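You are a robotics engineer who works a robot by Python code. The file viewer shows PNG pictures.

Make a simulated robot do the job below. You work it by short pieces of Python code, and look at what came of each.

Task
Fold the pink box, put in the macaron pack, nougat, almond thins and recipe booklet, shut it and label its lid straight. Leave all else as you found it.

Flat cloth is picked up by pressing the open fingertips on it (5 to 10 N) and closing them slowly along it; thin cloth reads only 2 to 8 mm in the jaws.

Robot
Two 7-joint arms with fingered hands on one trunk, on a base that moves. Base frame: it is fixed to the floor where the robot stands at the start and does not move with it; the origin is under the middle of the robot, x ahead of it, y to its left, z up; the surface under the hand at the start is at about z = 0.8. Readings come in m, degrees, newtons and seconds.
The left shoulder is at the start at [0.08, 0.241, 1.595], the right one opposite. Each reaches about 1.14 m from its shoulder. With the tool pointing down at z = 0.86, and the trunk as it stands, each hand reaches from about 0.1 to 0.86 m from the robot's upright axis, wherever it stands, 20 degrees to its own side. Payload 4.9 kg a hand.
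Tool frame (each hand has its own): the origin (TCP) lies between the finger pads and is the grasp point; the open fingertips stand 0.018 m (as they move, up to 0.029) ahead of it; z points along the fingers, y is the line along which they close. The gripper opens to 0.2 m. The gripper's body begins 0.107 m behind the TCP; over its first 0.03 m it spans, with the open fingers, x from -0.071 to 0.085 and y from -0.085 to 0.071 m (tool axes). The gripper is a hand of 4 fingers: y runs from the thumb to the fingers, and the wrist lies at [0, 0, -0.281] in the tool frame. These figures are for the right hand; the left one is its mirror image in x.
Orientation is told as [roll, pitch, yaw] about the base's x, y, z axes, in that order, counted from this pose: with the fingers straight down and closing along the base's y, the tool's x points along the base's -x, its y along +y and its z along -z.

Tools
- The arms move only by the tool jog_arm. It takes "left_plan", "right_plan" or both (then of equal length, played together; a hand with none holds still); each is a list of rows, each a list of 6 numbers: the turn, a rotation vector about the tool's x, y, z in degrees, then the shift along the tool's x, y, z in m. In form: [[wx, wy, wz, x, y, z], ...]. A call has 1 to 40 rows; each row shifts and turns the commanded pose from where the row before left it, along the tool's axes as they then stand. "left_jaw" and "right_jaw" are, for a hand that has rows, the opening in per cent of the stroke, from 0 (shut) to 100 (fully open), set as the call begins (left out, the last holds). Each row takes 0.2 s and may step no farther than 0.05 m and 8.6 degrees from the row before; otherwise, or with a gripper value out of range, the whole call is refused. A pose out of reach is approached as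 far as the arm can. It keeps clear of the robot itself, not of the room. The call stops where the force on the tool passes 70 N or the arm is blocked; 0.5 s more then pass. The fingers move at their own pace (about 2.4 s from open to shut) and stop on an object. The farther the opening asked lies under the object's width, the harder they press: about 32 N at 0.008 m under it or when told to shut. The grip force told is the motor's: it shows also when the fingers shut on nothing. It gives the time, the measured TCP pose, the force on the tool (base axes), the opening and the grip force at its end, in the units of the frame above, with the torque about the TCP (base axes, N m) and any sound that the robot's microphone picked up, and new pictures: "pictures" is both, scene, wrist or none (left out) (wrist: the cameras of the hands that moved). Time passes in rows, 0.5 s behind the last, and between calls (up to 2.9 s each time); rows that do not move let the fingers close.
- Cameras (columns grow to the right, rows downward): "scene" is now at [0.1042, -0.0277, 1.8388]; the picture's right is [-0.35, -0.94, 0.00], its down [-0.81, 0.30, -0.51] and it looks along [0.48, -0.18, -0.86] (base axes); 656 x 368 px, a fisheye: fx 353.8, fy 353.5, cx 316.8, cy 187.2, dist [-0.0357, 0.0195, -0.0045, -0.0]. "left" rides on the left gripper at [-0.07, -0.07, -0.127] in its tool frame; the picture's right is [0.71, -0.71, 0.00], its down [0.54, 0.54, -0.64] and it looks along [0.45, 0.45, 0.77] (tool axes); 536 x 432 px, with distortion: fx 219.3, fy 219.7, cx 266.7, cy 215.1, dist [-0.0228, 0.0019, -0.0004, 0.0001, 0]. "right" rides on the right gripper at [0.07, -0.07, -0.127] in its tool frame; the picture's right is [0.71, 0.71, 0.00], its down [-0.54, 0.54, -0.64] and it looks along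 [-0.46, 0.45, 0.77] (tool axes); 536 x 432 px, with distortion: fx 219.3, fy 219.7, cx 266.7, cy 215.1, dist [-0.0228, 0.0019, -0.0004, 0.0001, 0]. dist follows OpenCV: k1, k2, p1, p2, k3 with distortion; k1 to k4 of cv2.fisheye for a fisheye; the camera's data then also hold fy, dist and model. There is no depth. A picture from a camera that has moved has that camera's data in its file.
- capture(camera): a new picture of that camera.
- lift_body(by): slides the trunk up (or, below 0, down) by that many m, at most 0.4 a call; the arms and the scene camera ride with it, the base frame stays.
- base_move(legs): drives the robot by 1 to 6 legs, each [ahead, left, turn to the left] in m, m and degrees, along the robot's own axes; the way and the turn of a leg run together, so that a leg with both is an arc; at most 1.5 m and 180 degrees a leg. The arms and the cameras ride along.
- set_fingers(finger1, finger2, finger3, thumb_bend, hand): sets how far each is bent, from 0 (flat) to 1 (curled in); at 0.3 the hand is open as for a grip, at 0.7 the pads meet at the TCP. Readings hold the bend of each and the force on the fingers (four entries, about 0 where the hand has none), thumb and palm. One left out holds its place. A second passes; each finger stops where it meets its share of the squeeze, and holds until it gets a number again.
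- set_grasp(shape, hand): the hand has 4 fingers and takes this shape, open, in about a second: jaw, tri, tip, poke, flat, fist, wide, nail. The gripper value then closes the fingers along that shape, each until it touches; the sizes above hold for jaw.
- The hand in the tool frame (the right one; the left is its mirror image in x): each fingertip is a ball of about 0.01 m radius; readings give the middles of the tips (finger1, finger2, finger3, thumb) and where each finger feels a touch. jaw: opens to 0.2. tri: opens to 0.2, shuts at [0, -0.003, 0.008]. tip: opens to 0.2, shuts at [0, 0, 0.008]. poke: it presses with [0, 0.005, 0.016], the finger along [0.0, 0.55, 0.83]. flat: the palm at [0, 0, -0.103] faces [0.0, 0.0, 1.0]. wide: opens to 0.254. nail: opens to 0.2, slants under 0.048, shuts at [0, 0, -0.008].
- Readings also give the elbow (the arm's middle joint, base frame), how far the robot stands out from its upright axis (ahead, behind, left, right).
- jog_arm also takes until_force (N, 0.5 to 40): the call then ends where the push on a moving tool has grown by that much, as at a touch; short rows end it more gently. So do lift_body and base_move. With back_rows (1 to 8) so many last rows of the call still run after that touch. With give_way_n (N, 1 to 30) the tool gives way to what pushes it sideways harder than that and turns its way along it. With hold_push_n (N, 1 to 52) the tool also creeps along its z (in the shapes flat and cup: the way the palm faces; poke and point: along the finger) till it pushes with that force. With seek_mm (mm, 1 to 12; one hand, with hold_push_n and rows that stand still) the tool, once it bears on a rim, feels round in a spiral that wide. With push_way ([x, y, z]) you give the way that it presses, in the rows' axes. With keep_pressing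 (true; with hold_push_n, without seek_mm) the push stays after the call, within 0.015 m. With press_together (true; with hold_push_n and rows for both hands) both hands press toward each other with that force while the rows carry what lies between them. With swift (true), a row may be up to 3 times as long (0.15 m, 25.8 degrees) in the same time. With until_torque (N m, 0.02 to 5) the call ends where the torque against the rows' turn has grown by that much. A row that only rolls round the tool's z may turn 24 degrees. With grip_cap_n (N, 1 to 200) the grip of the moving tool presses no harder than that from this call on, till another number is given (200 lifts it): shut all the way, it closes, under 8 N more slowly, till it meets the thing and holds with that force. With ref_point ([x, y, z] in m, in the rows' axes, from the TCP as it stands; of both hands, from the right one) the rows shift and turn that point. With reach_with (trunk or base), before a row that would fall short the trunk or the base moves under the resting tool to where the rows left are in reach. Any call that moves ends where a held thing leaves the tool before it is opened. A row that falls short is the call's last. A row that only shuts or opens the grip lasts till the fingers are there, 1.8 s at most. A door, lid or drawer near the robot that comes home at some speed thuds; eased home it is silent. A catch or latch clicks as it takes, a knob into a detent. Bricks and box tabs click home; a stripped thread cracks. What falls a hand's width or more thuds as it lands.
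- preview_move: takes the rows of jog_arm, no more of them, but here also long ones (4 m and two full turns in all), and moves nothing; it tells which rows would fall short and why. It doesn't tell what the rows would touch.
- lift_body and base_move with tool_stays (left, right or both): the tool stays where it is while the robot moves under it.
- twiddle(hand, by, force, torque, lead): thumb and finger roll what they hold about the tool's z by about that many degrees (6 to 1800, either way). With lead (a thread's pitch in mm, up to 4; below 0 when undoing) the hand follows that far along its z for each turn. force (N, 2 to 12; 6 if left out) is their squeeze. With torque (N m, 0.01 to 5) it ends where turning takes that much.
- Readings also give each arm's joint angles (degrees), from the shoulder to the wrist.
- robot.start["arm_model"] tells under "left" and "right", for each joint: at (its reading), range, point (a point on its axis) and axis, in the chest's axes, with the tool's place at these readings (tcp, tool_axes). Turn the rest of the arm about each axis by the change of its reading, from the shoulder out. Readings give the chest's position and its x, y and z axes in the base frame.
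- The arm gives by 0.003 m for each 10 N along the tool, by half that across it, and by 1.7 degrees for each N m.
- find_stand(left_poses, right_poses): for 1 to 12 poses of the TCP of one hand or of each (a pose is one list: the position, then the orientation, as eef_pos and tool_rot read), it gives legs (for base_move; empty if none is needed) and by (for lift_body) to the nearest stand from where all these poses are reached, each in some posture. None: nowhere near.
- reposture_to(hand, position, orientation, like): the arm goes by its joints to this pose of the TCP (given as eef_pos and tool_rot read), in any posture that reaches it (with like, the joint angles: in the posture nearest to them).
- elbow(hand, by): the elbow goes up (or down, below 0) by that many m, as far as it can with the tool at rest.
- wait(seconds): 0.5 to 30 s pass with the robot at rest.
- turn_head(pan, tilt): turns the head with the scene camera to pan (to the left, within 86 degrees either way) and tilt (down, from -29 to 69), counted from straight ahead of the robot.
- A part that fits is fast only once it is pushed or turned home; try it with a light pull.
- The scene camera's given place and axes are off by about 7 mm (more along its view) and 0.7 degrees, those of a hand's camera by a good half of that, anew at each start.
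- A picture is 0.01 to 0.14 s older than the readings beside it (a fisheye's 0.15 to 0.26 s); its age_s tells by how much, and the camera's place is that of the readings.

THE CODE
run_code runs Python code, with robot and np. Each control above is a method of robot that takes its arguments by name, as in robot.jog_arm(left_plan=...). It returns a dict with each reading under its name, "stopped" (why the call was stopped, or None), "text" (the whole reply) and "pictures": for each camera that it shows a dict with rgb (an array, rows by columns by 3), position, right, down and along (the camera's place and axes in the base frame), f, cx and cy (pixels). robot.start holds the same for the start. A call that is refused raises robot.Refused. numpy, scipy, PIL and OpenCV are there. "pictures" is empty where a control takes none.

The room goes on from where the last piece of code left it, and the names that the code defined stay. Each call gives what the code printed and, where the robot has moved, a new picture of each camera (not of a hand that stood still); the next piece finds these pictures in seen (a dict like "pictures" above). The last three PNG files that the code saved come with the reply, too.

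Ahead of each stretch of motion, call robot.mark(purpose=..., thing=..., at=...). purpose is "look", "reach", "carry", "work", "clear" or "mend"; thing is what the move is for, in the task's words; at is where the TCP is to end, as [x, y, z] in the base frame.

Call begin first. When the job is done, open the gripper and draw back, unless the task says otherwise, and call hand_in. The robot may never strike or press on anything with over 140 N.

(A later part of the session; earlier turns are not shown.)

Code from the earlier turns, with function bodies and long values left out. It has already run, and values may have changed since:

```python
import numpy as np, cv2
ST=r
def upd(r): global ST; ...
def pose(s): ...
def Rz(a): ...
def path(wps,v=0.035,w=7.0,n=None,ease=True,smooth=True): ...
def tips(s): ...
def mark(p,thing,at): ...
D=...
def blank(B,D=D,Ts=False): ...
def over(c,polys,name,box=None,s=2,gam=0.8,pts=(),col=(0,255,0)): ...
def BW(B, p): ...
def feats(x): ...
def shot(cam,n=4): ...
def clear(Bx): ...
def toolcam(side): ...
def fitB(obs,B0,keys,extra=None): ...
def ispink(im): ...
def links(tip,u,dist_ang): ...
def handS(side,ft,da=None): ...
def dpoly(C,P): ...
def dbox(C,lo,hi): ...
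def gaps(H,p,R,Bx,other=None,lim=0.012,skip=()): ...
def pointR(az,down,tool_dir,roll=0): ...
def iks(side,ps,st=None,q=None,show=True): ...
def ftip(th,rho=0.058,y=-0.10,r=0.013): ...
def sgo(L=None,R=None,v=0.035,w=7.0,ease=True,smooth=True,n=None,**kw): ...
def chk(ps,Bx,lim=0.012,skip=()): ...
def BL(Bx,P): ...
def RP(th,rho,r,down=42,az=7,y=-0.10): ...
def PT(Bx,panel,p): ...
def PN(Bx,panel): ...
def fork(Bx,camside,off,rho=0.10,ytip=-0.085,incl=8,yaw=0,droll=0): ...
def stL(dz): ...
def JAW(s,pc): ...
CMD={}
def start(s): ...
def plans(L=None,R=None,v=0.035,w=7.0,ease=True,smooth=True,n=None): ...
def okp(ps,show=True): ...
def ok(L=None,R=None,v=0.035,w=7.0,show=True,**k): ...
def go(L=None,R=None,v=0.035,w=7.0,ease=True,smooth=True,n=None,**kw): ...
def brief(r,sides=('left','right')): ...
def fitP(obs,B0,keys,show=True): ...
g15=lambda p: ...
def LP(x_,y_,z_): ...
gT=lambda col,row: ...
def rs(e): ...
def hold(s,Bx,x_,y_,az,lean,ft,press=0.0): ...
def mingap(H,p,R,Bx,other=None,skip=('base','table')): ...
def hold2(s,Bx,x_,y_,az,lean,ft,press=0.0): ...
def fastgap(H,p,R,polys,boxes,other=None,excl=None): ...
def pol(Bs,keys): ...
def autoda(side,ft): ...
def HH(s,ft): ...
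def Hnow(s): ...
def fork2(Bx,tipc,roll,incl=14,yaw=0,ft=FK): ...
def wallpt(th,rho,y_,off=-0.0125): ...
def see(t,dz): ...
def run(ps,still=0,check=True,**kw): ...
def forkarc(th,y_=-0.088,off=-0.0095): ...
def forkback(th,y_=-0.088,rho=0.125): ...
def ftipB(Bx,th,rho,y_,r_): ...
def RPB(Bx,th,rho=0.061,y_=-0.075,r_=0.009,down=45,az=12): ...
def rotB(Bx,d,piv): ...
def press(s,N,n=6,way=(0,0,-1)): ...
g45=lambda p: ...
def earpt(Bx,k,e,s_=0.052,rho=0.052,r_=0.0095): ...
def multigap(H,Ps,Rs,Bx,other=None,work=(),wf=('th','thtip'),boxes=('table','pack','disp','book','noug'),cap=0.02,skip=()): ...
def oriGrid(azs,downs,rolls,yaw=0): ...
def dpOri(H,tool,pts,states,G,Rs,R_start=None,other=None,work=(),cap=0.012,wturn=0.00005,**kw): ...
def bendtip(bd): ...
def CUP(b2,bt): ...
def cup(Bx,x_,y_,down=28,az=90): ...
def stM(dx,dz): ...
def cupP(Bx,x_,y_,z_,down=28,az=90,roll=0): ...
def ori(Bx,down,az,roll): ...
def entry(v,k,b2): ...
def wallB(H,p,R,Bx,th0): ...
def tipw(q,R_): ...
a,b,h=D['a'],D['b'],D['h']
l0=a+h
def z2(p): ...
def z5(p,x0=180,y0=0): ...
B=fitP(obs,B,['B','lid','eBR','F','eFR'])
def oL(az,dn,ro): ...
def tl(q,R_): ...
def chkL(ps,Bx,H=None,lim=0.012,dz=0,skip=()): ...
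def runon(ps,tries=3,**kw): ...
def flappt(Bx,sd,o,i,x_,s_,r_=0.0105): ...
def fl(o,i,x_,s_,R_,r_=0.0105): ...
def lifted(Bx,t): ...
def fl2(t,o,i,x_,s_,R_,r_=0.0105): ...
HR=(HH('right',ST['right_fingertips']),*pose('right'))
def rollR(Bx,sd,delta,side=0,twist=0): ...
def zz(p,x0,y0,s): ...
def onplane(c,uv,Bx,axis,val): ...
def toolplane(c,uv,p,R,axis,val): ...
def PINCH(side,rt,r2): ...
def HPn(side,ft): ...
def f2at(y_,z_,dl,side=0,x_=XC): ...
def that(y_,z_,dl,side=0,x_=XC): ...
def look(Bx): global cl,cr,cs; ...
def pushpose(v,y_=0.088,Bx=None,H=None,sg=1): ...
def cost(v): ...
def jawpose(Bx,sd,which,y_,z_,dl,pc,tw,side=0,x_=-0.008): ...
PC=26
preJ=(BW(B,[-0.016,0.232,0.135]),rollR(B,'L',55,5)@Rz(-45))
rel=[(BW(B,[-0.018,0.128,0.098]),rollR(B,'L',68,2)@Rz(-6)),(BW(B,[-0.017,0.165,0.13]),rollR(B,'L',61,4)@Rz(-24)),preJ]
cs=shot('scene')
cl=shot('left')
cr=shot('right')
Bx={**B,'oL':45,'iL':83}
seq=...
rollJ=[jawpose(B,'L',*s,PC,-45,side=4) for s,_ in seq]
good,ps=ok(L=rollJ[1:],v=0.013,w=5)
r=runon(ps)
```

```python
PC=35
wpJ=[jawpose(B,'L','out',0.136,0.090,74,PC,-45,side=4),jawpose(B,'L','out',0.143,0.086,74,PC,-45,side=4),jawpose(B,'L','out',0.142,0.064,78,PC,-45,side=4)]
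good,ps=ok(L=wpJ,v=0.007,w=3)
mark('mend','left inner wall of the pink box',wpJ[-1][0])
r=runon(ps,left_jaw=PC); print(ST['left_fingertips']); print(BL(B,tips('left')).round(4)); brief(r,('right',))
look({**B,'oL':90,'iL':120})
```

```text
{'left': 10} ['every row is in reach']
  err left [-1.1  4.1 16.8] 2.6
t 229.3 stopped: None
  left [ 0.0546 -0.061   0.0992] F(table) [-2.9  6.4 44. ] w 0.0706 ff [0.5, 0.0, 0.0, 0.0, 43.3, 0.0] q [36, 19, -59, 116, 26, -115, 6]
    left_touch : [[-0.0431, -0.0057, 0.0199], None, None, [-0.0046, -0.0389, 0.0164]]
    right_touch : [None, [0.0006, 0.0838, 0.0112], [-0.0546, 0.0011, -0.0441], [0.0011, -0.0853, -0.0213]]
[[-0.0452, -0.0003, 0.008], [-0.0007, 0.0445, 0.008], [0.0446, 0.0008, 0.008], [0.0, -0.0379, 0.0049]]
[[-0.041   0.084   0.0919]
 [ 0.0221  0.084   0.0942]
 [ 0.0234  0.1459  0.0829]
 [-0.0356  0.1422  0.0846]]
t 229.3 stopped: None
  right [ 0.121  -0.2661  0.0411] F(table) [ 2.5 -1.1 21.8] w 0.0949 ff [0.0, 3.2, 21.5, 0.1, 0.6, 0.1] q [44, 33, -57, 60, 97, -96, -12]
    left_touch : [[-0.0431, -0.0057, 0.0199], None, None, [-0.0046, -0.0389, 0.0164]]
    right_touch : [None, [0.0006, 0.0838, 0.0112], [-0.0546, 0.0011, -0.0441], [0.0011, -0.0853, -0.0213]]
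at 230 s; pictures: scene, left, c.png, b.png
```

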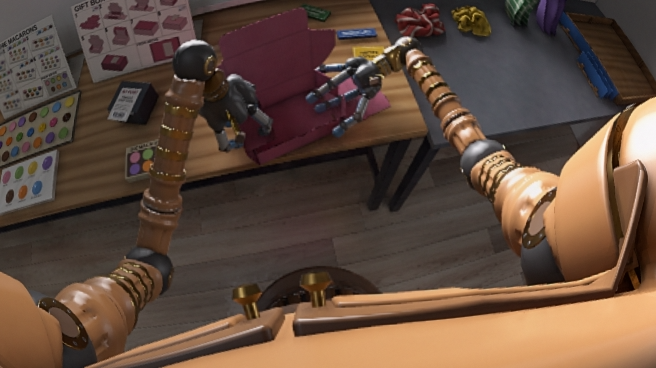

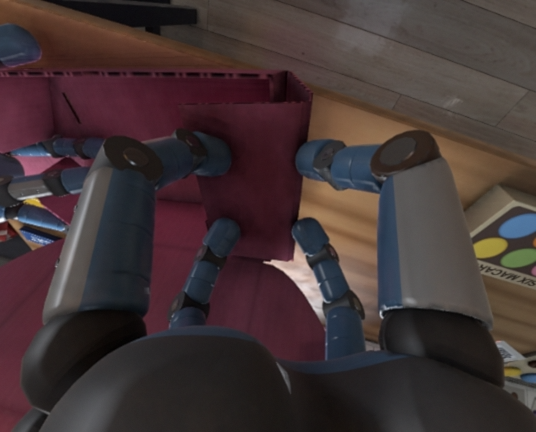

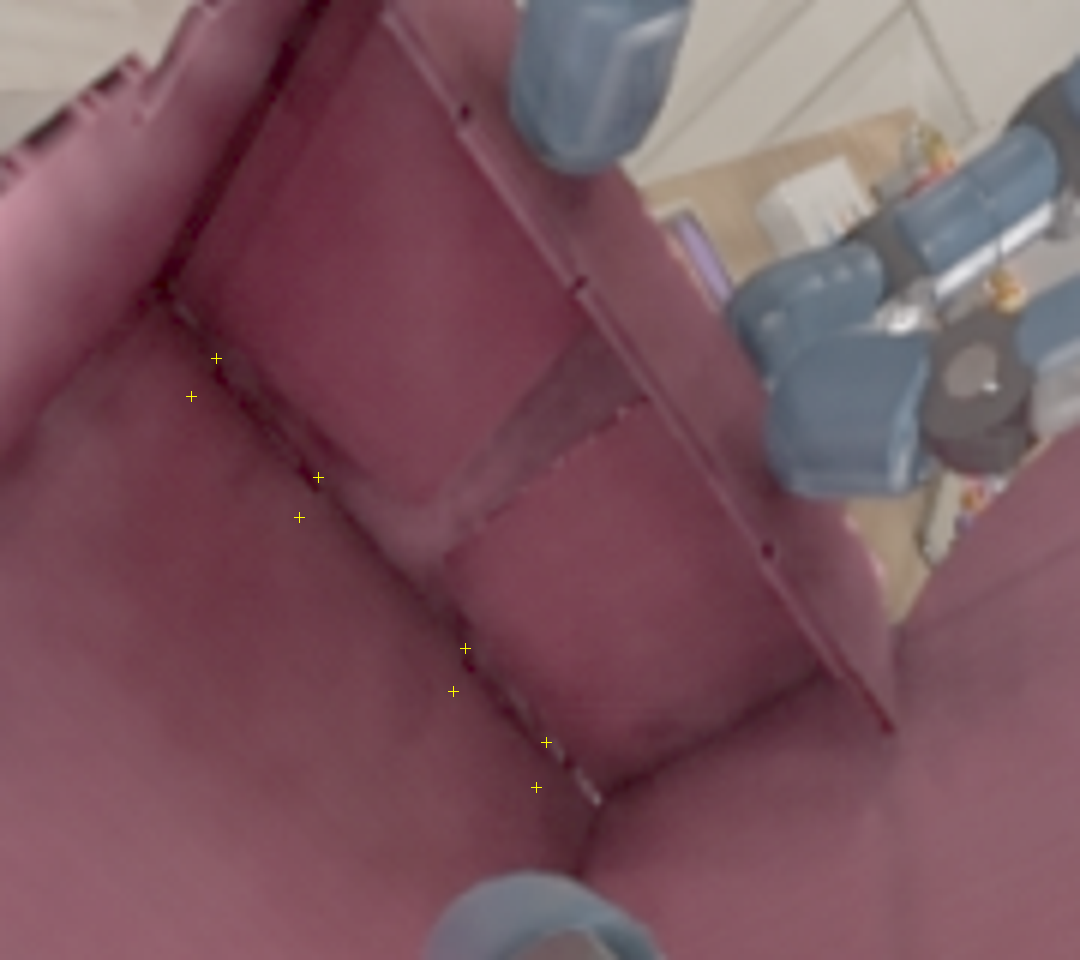

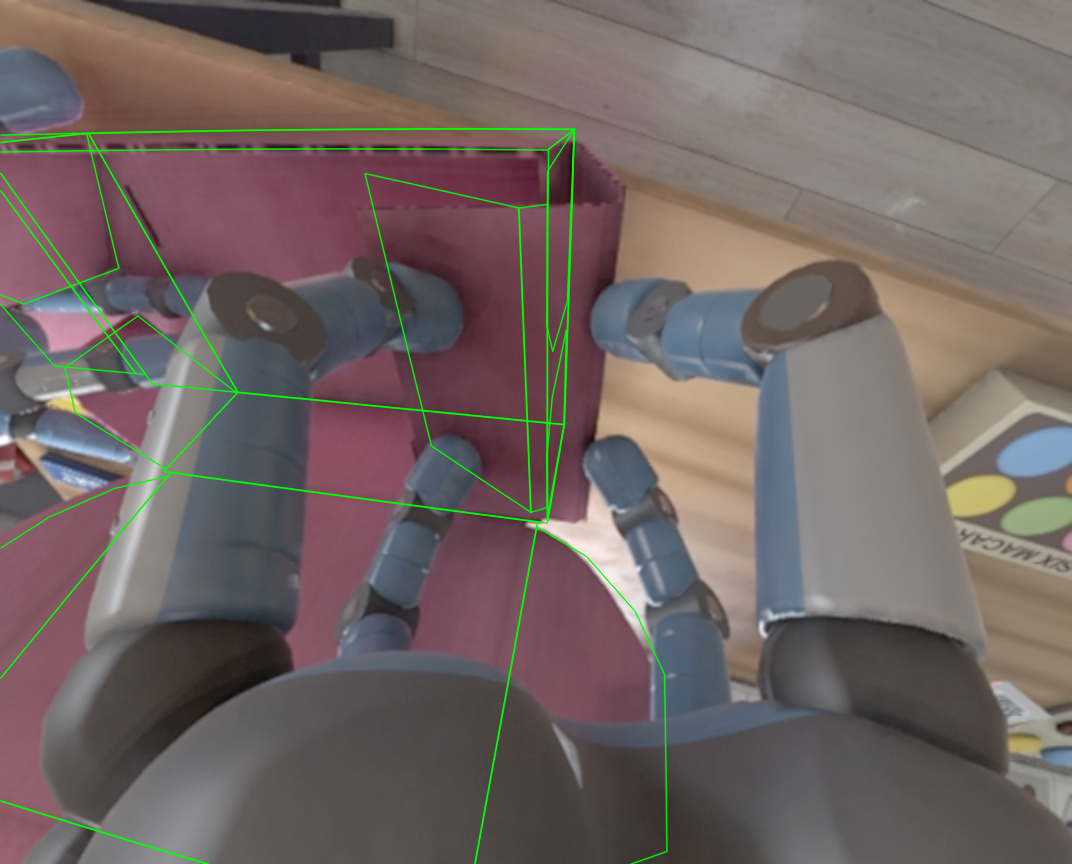

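```python
def jp(w_,y_,z_,dl,side=4): return jawpose(B,'L',w_,y_,z_,dl,PC,-45,side=side)
wpJ=[jp('out',0.144,0.098,74),jp('out',0.18,0.098,62),jp('out',0.208,0.072,54),jp('out',0.200,0.044,53)]
good,ps=ok(L=wpJ,v=0.016,w=5)
HJL=HH('left',JAW('left',PC))
print(gaps(HJL,*wpJ[-1],{**B,'oL':52,'iL':115},HR,lim=0.015))
mark('mend','left side wall of the pink box',wpJ[-1][0])
r=runon(ps); print(ST['left_fingertips']); print(BL(B,tips('left')).round(4)); brief(r,('right',))
look({**B,'oL':55,'iL':115})
```

```text
{'left': 11} ['every row is in reach']
{'oL:f1tip': 9, 'tL:f1': 9, 'tL:f1tip': 7, 'tL:f2': 9, 'tL:f2tip': 9, 'iL:f1': 4, 'iL:f1tip': -5, 'iL:f2': 8, 'iL:f2tip': 0}
  err left [ 0.2 -0.2  0.2] 0.3
t 232.7 stopped: None
  left [ 0.0383 -0.0008  0.0737] F(table) [ 0.7 -0.2  1.1] w 0.0705 ff [1.3, 0.1, 0.0, 0.0, 0.0, 0.1] q [55, -2, -47, 119, 36, -105, -26]
    left_touch : [[-0.0423, -0.003, 0.0164], None, None, None]
    right_touch : [None, [0.0001, 0.0822, 0.0108], [-0.0549, -0.0002, -0.0443], [0.0006, -0.0861, -0.0231]]
[[-0.0452, -0.0003, 0.008], [-0.0007, 0.0445, 0.008], [0.0445, -0.0005, 0.0086], [0.0002, -0.0446, 0.0075]]
[[-0.0425  0.1489  0.0803]
 [ 0.0205  0.149   0.0846]
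 [ 0.023   0.1995  0.0457]
 [-0.0394  0.1998  0.0426]]
t 232.7 stopped: None
  right [ 0.1215 -0.266   0.0411] F(table) [ 2.  -1.8 23. ] w 0.0968 ff [0.0, 3.8, 21.9, 0.0, 0.5, 0.1] q [44, 33, -57, 61, 97, -96, -12]
    left_touch : [[-0.0423, -0.003, 0.0164], None, None, None]
    right_touch : [None, [0.0001, 0.0822, 0.0108], [-0.0549, -0.0002, -0.0443], [0.0006, -0.0861, -0.0231]]
at 233 s; pictures: scene, left, c.png, b.png
```

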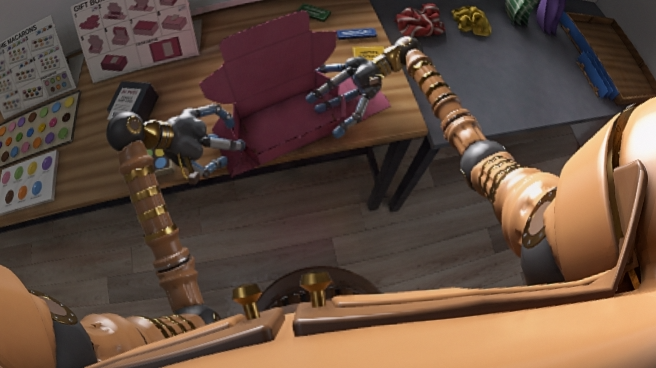

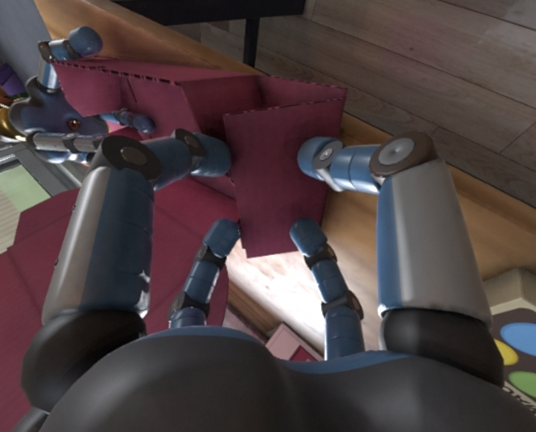

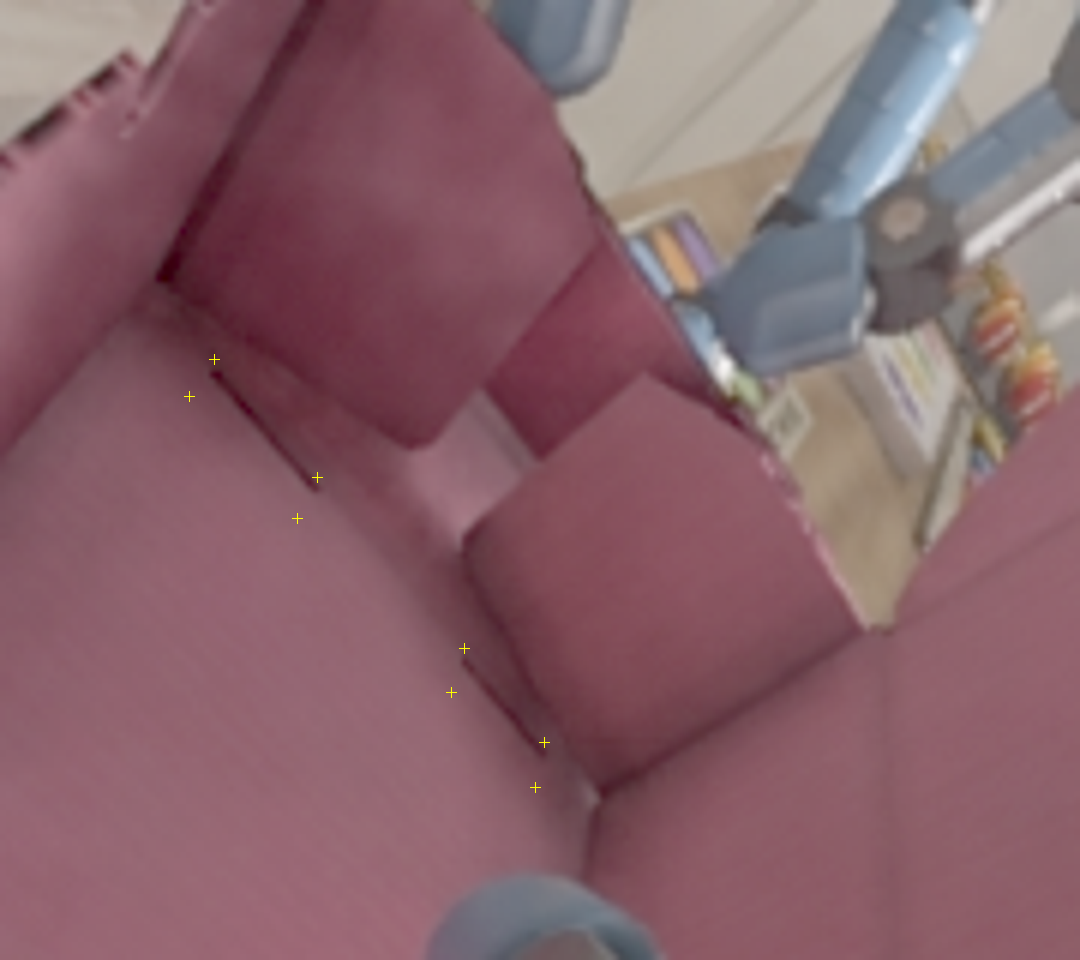

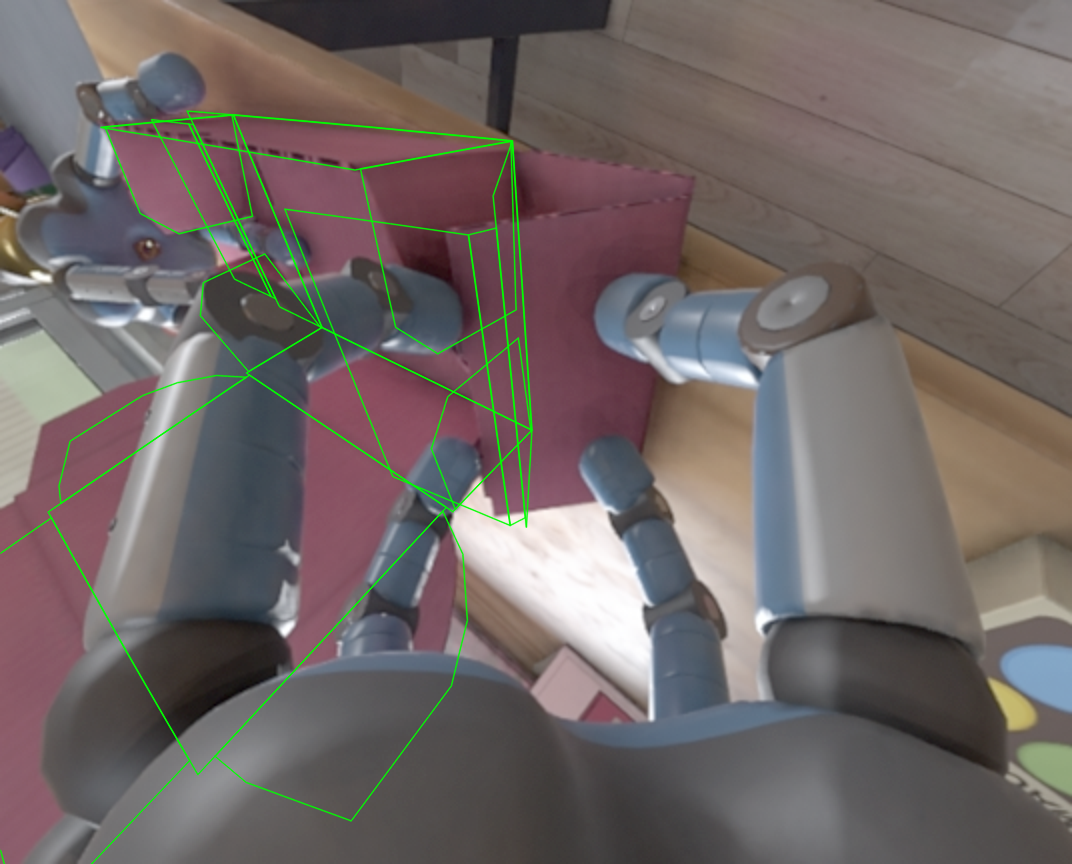

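```python
wpJ=[jp('out',0.203,0.092,53),jp('out',0.228,0.078,42),jp('out',0.236,0.038,32)]
good,ps=ok(L=wpJ,v=0.018,w=5)
for w_ in wpJ: print(gaps(HJL,*w_,{**B,'oL':45,'iL':90},HR,lim=0.02))
mark('mend','left side wall of the pink box',wpJ[-1][0])
r=runon(ps); print(ST['left_fingertips']); print(BL(B,tips('left')).round(4)); brief(r,('right',))
look({**B,'oL':45,'iL':90}); over(cs,blank({**B,'oL':45,'iL':90}),'a.png',box=(130,0,390,200),s=4.6,gam=0.6)
```

```text
{'left': 9} ['every row is in reach']
{'iL:f1tip': 9}
{}
{}
  err left [-0.7 -0.6 -0.3] 0.3
t 235.0 stopped: None
  left [0.0253 0.0437 0.0728] F(table) [-0.1  0.8  0.4] w 0.0702 ff [0.1, 0.1, 0.1, 0.0, 0.0, 0.0] q [62, -5, -36, 110, 58, -106, -40]
    right_touch : [None, [-0.0001, 0.0825, 0.0108], [-0.0548, 0.0002, -0.0439], [0.0004, -0.0859, -0.0228]]
[[-0.0452, -0.0003, 0.008], [-0.0007, 0.0445, 0.008], [0.0445, -0.0005, 0.0086], [0.0002, -0.0446, 0.0075]]
[[-0.0447  0.2021  0.0893]
 [ 0.0182  0.2018  0.0939]
 [ 0.0223  0.2348  0.0395]
 [-0.0401  0.2359  0.0358]]
t 235.0 stopped: None
  right [ 0.1217 -0.2659  0.041 ] F(table) [ 3.7 -0.5 21.1] w 0.0968 ff [0.0, 4.7, 22.0, 0.1, 0.7, 0.1] q [44, 33, -57, 61, 97, -96, -11]
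    right_touch : [None, [-0.0001, 0.0825, 0.0108], [-0.0548, 0.0002, -0.0439], [0.0004, -0.0859, -0.0228]]
at 235 s; pictures: scene, left, c.png, b.png, a.png
```

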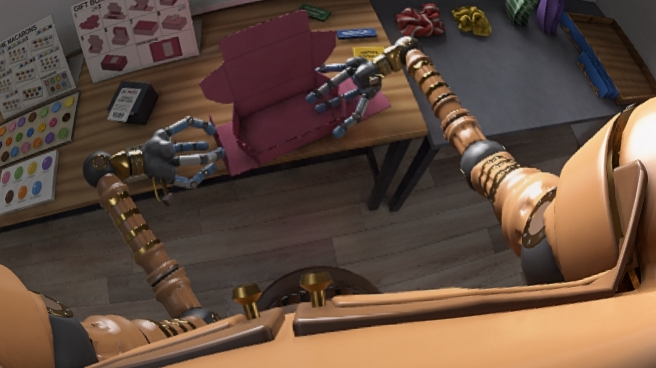

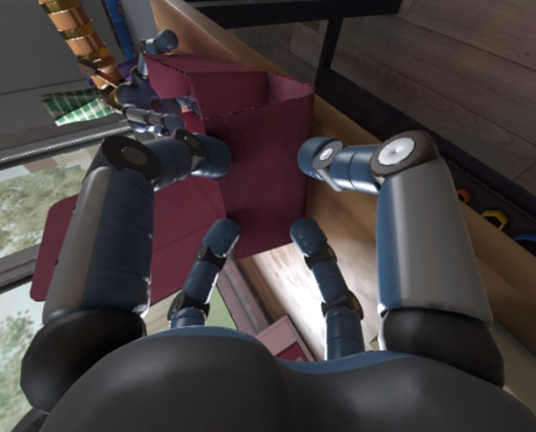

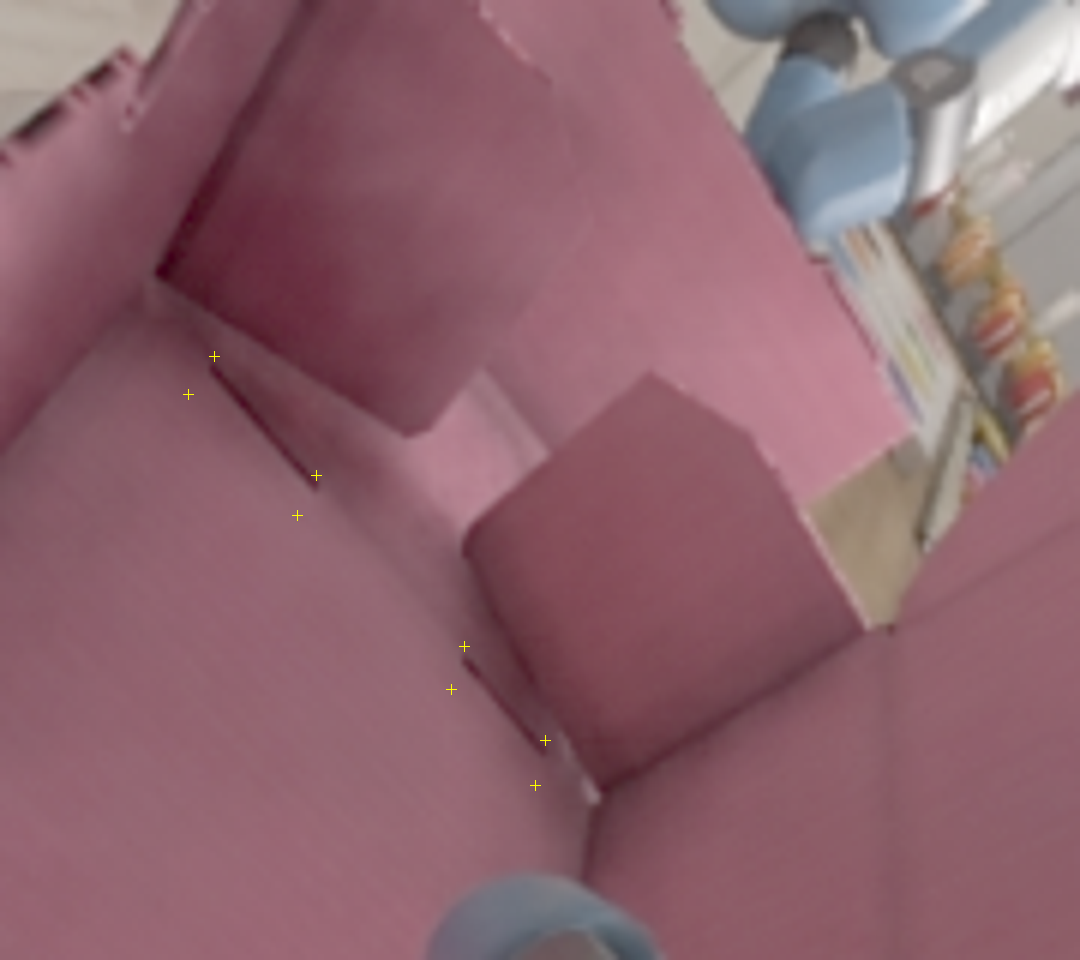

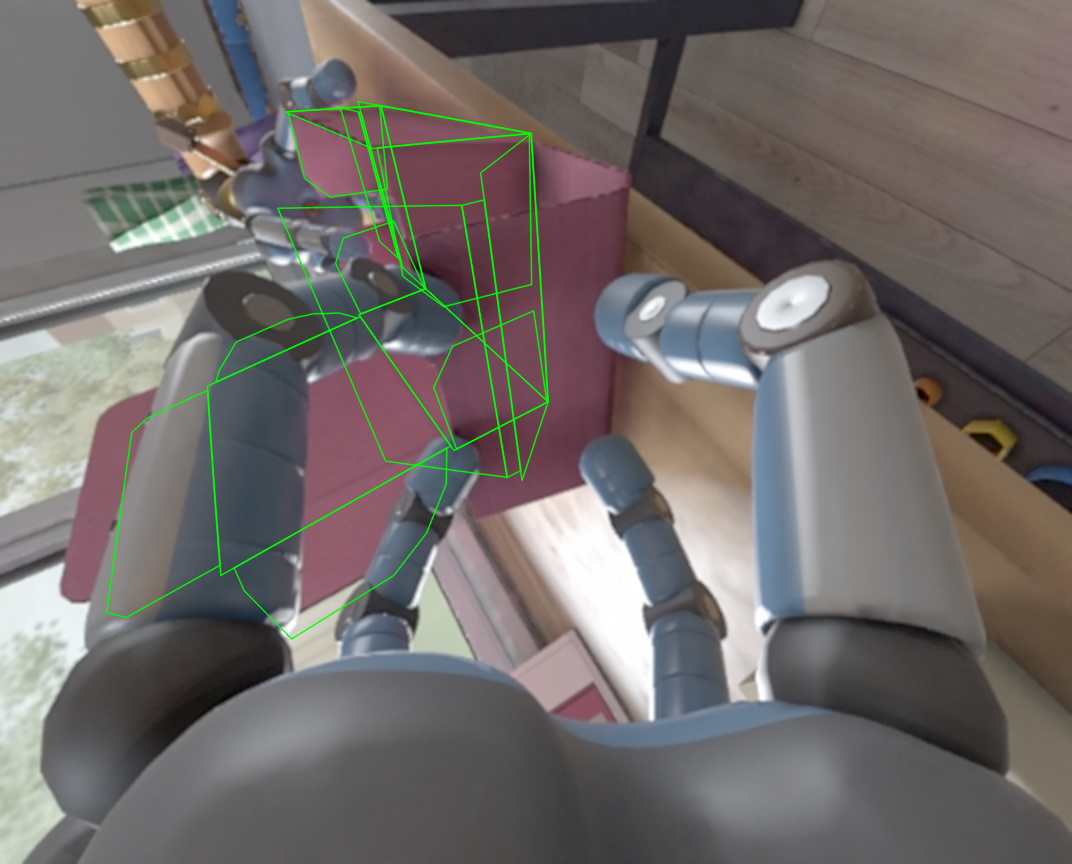

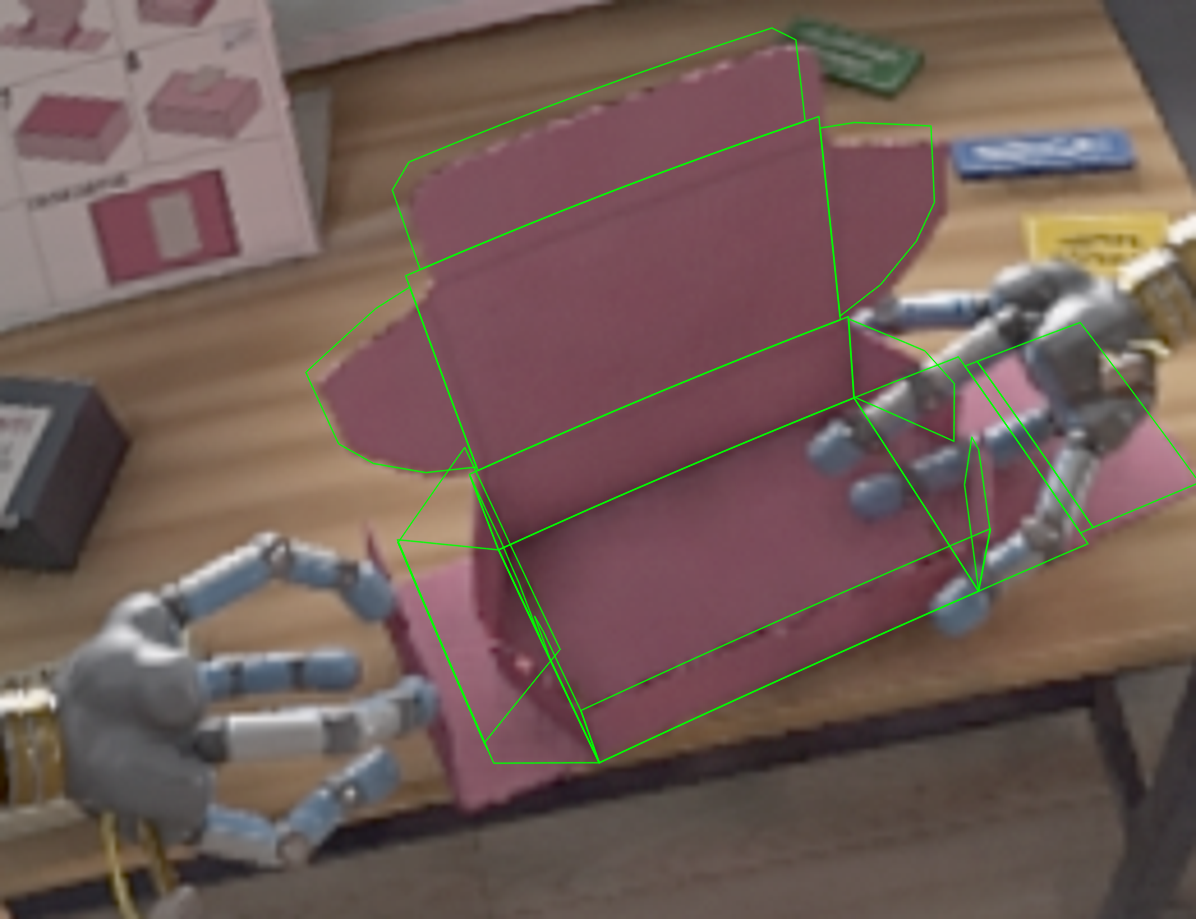

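```python
mark('mend','left ears of the pink box',pose('right')[0])
r=upd(robot.set_fingers(finger2=0.27,thumb_bend=0.27,hand='right')); brief(r); print(ST['right_fingertips'])
look({**B,'oL':45,'iL':90}); over(cs,blank({**B,'oL':45,'iL':90}),'a.png',box=(130,0,390,200),s=4.6,gam=0.6)
```

```text
t 236.0 stopped: None
  left [0.0259 0.0427 0.0735] F(table) [ 0.1 -0.3 -0. ] w 0.0702 ff [0.0, 0.1, 0.0, 0.1, 0.0, 0.0] q [62, -5, -36, 110, 58, -106, -40]
  right [ 0.1203 -0.2674  0.0393] F(table) [ 2.9 -2.5 17. ] w 0.1171 ff [0.0, 2.5, 14.5, 0.0, 0.1, 0.0] q [44, 33, -57, 60, 97, -97, -12]
    right_touch : [None, [0.0025, 0.0943, -0.024], [-0.0526, 0.0011, -0.0456], None]
[[0.0327, 0.0053, 0.0187], [-0.0006, 0.1078, 0.0091], [-0.0118, 0.0015, 0.0123], [-0.0002, -0.1216, 0.004]]
at 236 s; pictures: scene, right, c.png, b.png, a.png
```

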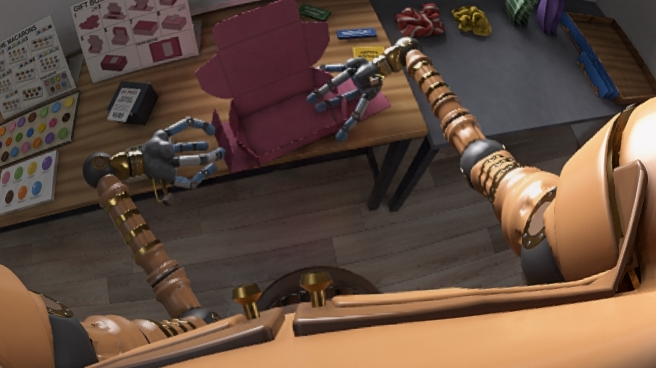

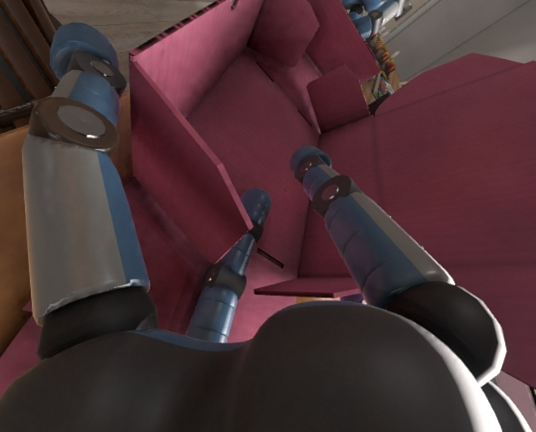

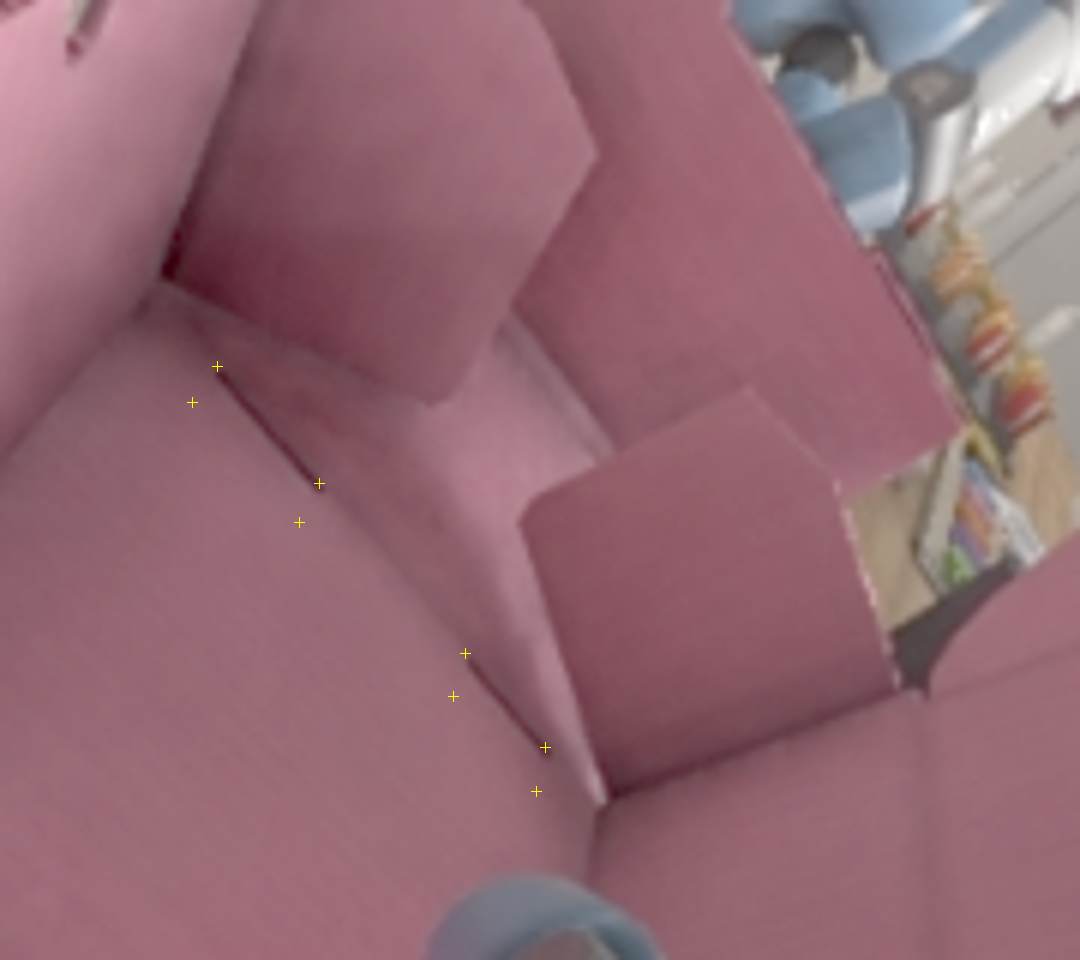

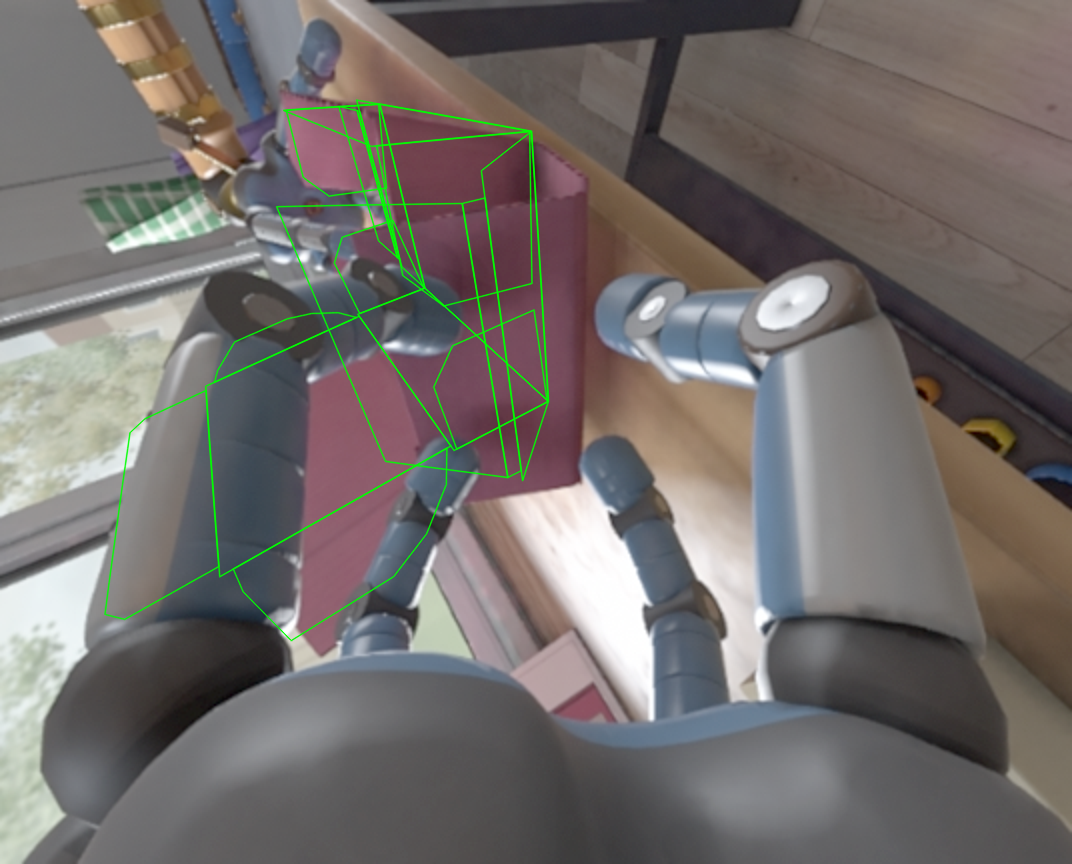

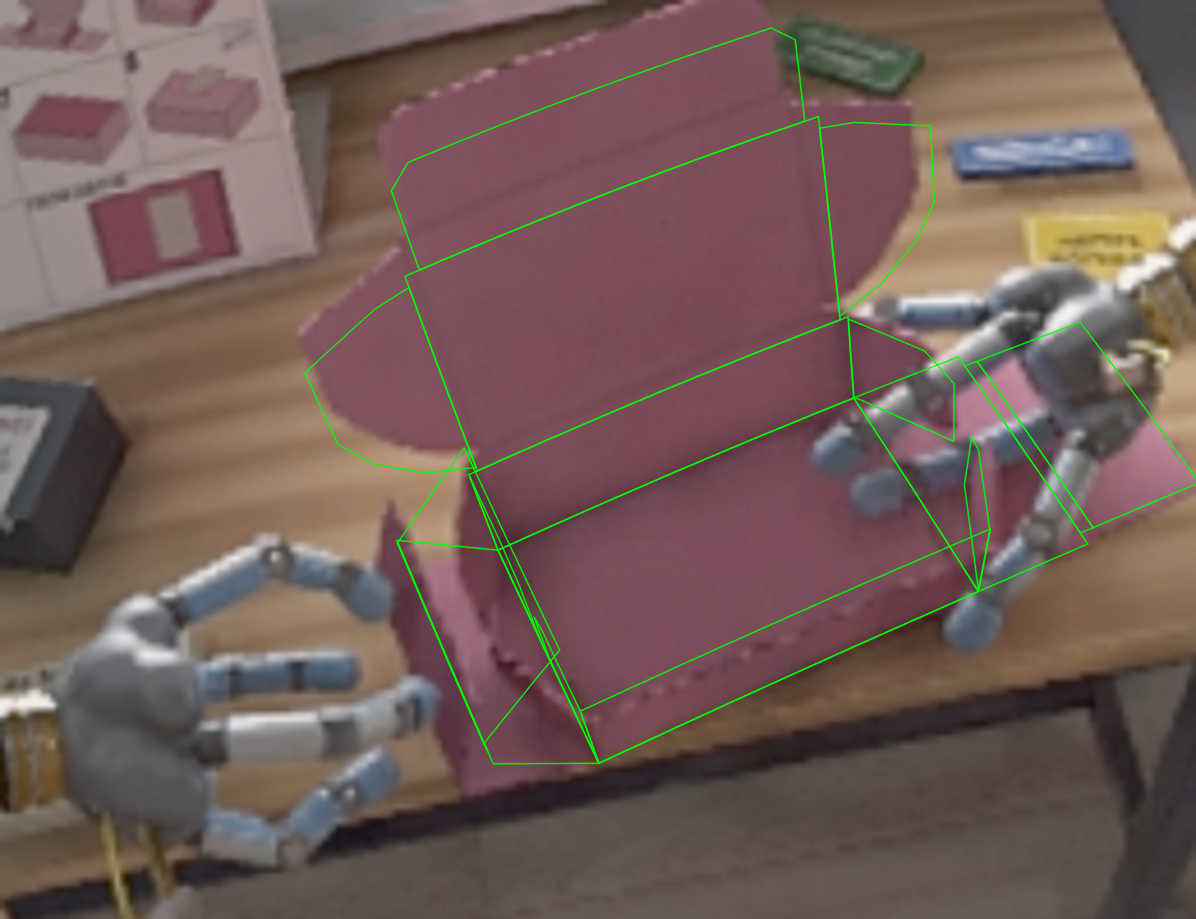

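```python
yh=b+h
obs=[(cl,'oL',(-a,yh+0.002),z2((586,179))),(cl,'iL',(0.0723,yh+0.011),z2((580,484))),(cr,'iL',(0.0723,yh+0.009+0.078),zz((962,432),220,0,6)),
(cr,'eFL',(-a-.001,b+D['ear']),zz((438,405),220,0,6)),(cr,'eBL',(a+.001,b+D['ear']),zz((520,522),220,0,6)),(cr,'B',(l0,b),zz((903,690),220,0,6)),(cr,'eFL',(-(a+h-.02),b+D['ear']),zz((597,152),220,0,6)),(cr,'eBL',((a+h-.02),b+D['ear']),zz((748,388),220,0,6))]
Bn=fitP(obs,{**B,'oL':25,'iL':85,'F':76,'B':74,'eFL':70,'eBL':70},['oL','iL','F','B','eFL','eBL'])
over(cl,blank(Bn),'b.png',s=2,gam=0.6); over(cr,blank(Bn),'c.png',box=(220,0,400,160),s=6,gam=0.5)
for k in ('oL','iL','eFL','eBL'): print(k,BL(B,blank(Bn)[k]).round(3).tolist())
```

```text
res [ 0.1 -8.1 -4.4 -3.2 -1.5 -0.7 -0.1  0.7  0.2 -0.9 -1.   0.6 -4.  -0.3
 -2.1  3.5] {'oL': 17.5984, 'iL': 95.7719, 'F': 71.9229, 'B': 75.2077, 'eFL': 72.9796, 'eBL': 59.9732}
oL [[-0.081, 0.121, 0.0], [-0.081, 0.193, 0.023], [0.081, 0.193, 0.023], [0.081, 0.121, 0.0]]
iL [[-0.072, 0.197, 0.031], [-0.072, 0.166, 0.103], [0.072, 0.166, 0.103], [0.072, 0.197, 0.031]]
eFL [[-0.081, 0.121, 0.001], [-0.015, 0.143, 0.023], [-0.032, 0.143, 0.074], [-0.056, 0.137, 0.085], [-0.104, 0.121, 0.07]]
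eBL [[0.081, 0.121, 0.001], [0.02, 0.158, 0.017], [0.034, 0.158, 0.07], [0.055, 0.148, 0.083], [0.1, 0.121, 0.071]]
at 236 s; pictures: b.png, c.png
```

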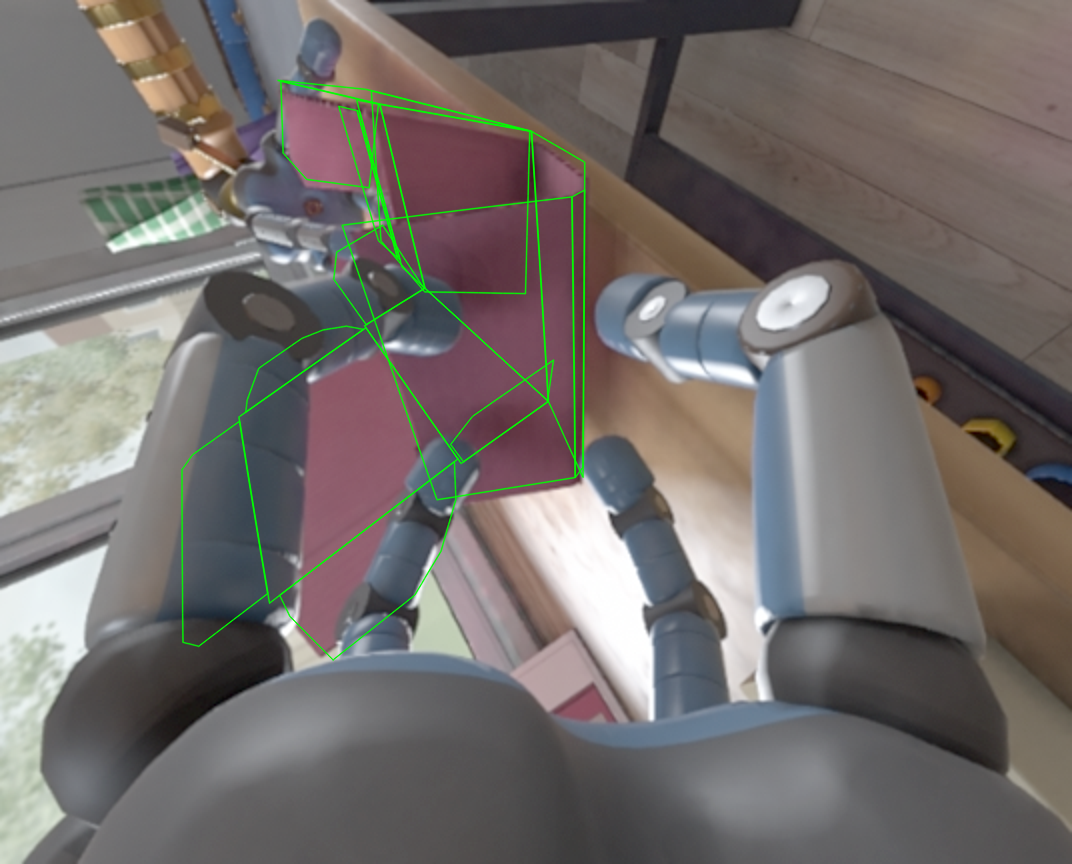

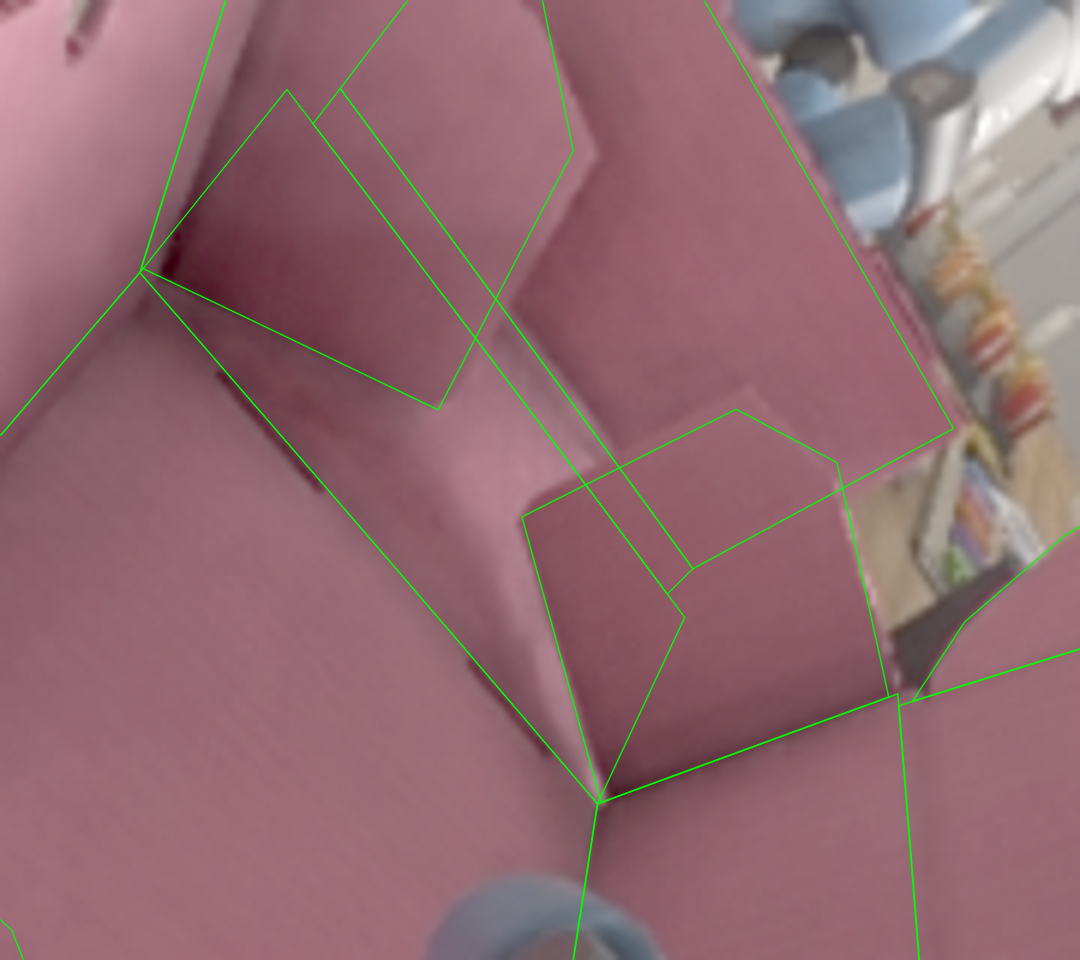

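```python
B.update(F=72,B=75,eFL=73,eBL=60,oL=19,iL=95)
def jth(x_,y_,z_,dl,yaw=0,side=0,pc=None):
    pc=pc or PC; R_=Rz(yaw)@rollR(B,'L',dl,side)@Rz(-45); return (BW(B,[x_,y_,z_])-R_@np.array([0,-(0.01+0.001*pc),0.008]),R_)
ftJ=np.array(JAW('left',PC))
seq=[((-0.052,0.222,0.013,26,14,3),(19,95)),((-0.052,0.203,0.012,26,14,3),(20,100)),((-0.05,0.184,0.020,26,12,3),(32,100)),((-0.046,0.172,0.034,26,8,3),(48,95)),((-0.043,0.158,0.044,27,4,3),(63,90)),((-0.04,0.145,0.049,29,0,3),(78,85))]
sc=[jth(*s) for s,_ in seq]
for (p,R),(_,(o_,i_)) in zip(sc,seq): print(BL(B,p+ftJ@R.T)[:,1:].round(3).tolist(),gaps(HJL,p,R,{**B,'oL':o_,'iL':i_},HR,lim=0.010,skip=('eFL','eBL')))
good,ps=ok(L=sc,v=0.012,w=4)
q=iks('left',path([pose('left')]+sc,0.02,5))
```

```text
[[0.194, 0.07], [0.21, 0.073], [0.237, 0.016], [0.222, 0.013]] {'iL:f1': 8, 'iL:f1tip': 0, 'table:f3': 8, 'table:f3tip': 6, 'table:thtip': 9, 'pack:f3': 5}
[[0.175, 0.069], [0.191, 0.072], [0.218, 0.015], [0.203, 0.012]] {'oL:th': 9, 'oL:thtip': 5, 'tL:th': 9, 'tL:thtip': 5, 'iL:f1': -5, 'iL:f1tip': -13, 'iL:f2tip': 2, 'table:f3': 7, 'table:f3tip': 5, 'table:th': 9, 'table:thtip': 5}
[[0.156, 0.077], [0.169, 0.08], [0.197, 0.023], [0.184, 0.02]] {'oL:f3tip': 7, 'oL:th': 6, 'oL:thtip': 3, 'tL:f3tip': 7, 'tL:th': 6, 'tL:thtip': 7, 'iL:f1': -8, 'iL:f1tip': -9, 'iL:f2': 4, 'iL:f2tip': -5, 'table:thtip': 9}
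[[0.144, 0.091], [0.153, 0.094], [0.181, 0.037], [0.172, 0.034]] {'oL:f3tip': 6, 'oL:th': 7, 'oL:thtip': 2, 'tL:f3tip': 8, 'tL:th': 9, 'tL:thtip': 9, 'iL:f1': 0, 'iL:f1tip': -8, 'iL:f2': 8, 'iL:f2tip': 0}
[[0.129, 0.101], [0.133, 0.104], [0.162, 0.047], [0.158, 0.044]] {'oL:f3': 9, 'oL:f3tip': 2, 'oL:th': 6, 'oL:thtip': 0, 'tL:f3tip': 8, 'iL:f1': 6, 'iL:f1tip': -2, 'iL:f2tip': 3}
[[0.114, 0.105], [0.114, 0.108], [0.145, 0.052], [0.145, 0.049]] {'oL:f3': 7, 'oL:f3tip': -1, 'oL:th': 8, 'oL:thtip': 0, 'tL:f3tip': 9, 'iL:f1tip': 4, 'iL:f2tip': 7}
{'left': 14} ['every row is in reach']
left ik [ 59.  -5. -45. 110.  58. -97. -34.] err 0.0
at 236 s; pictures: scene
```

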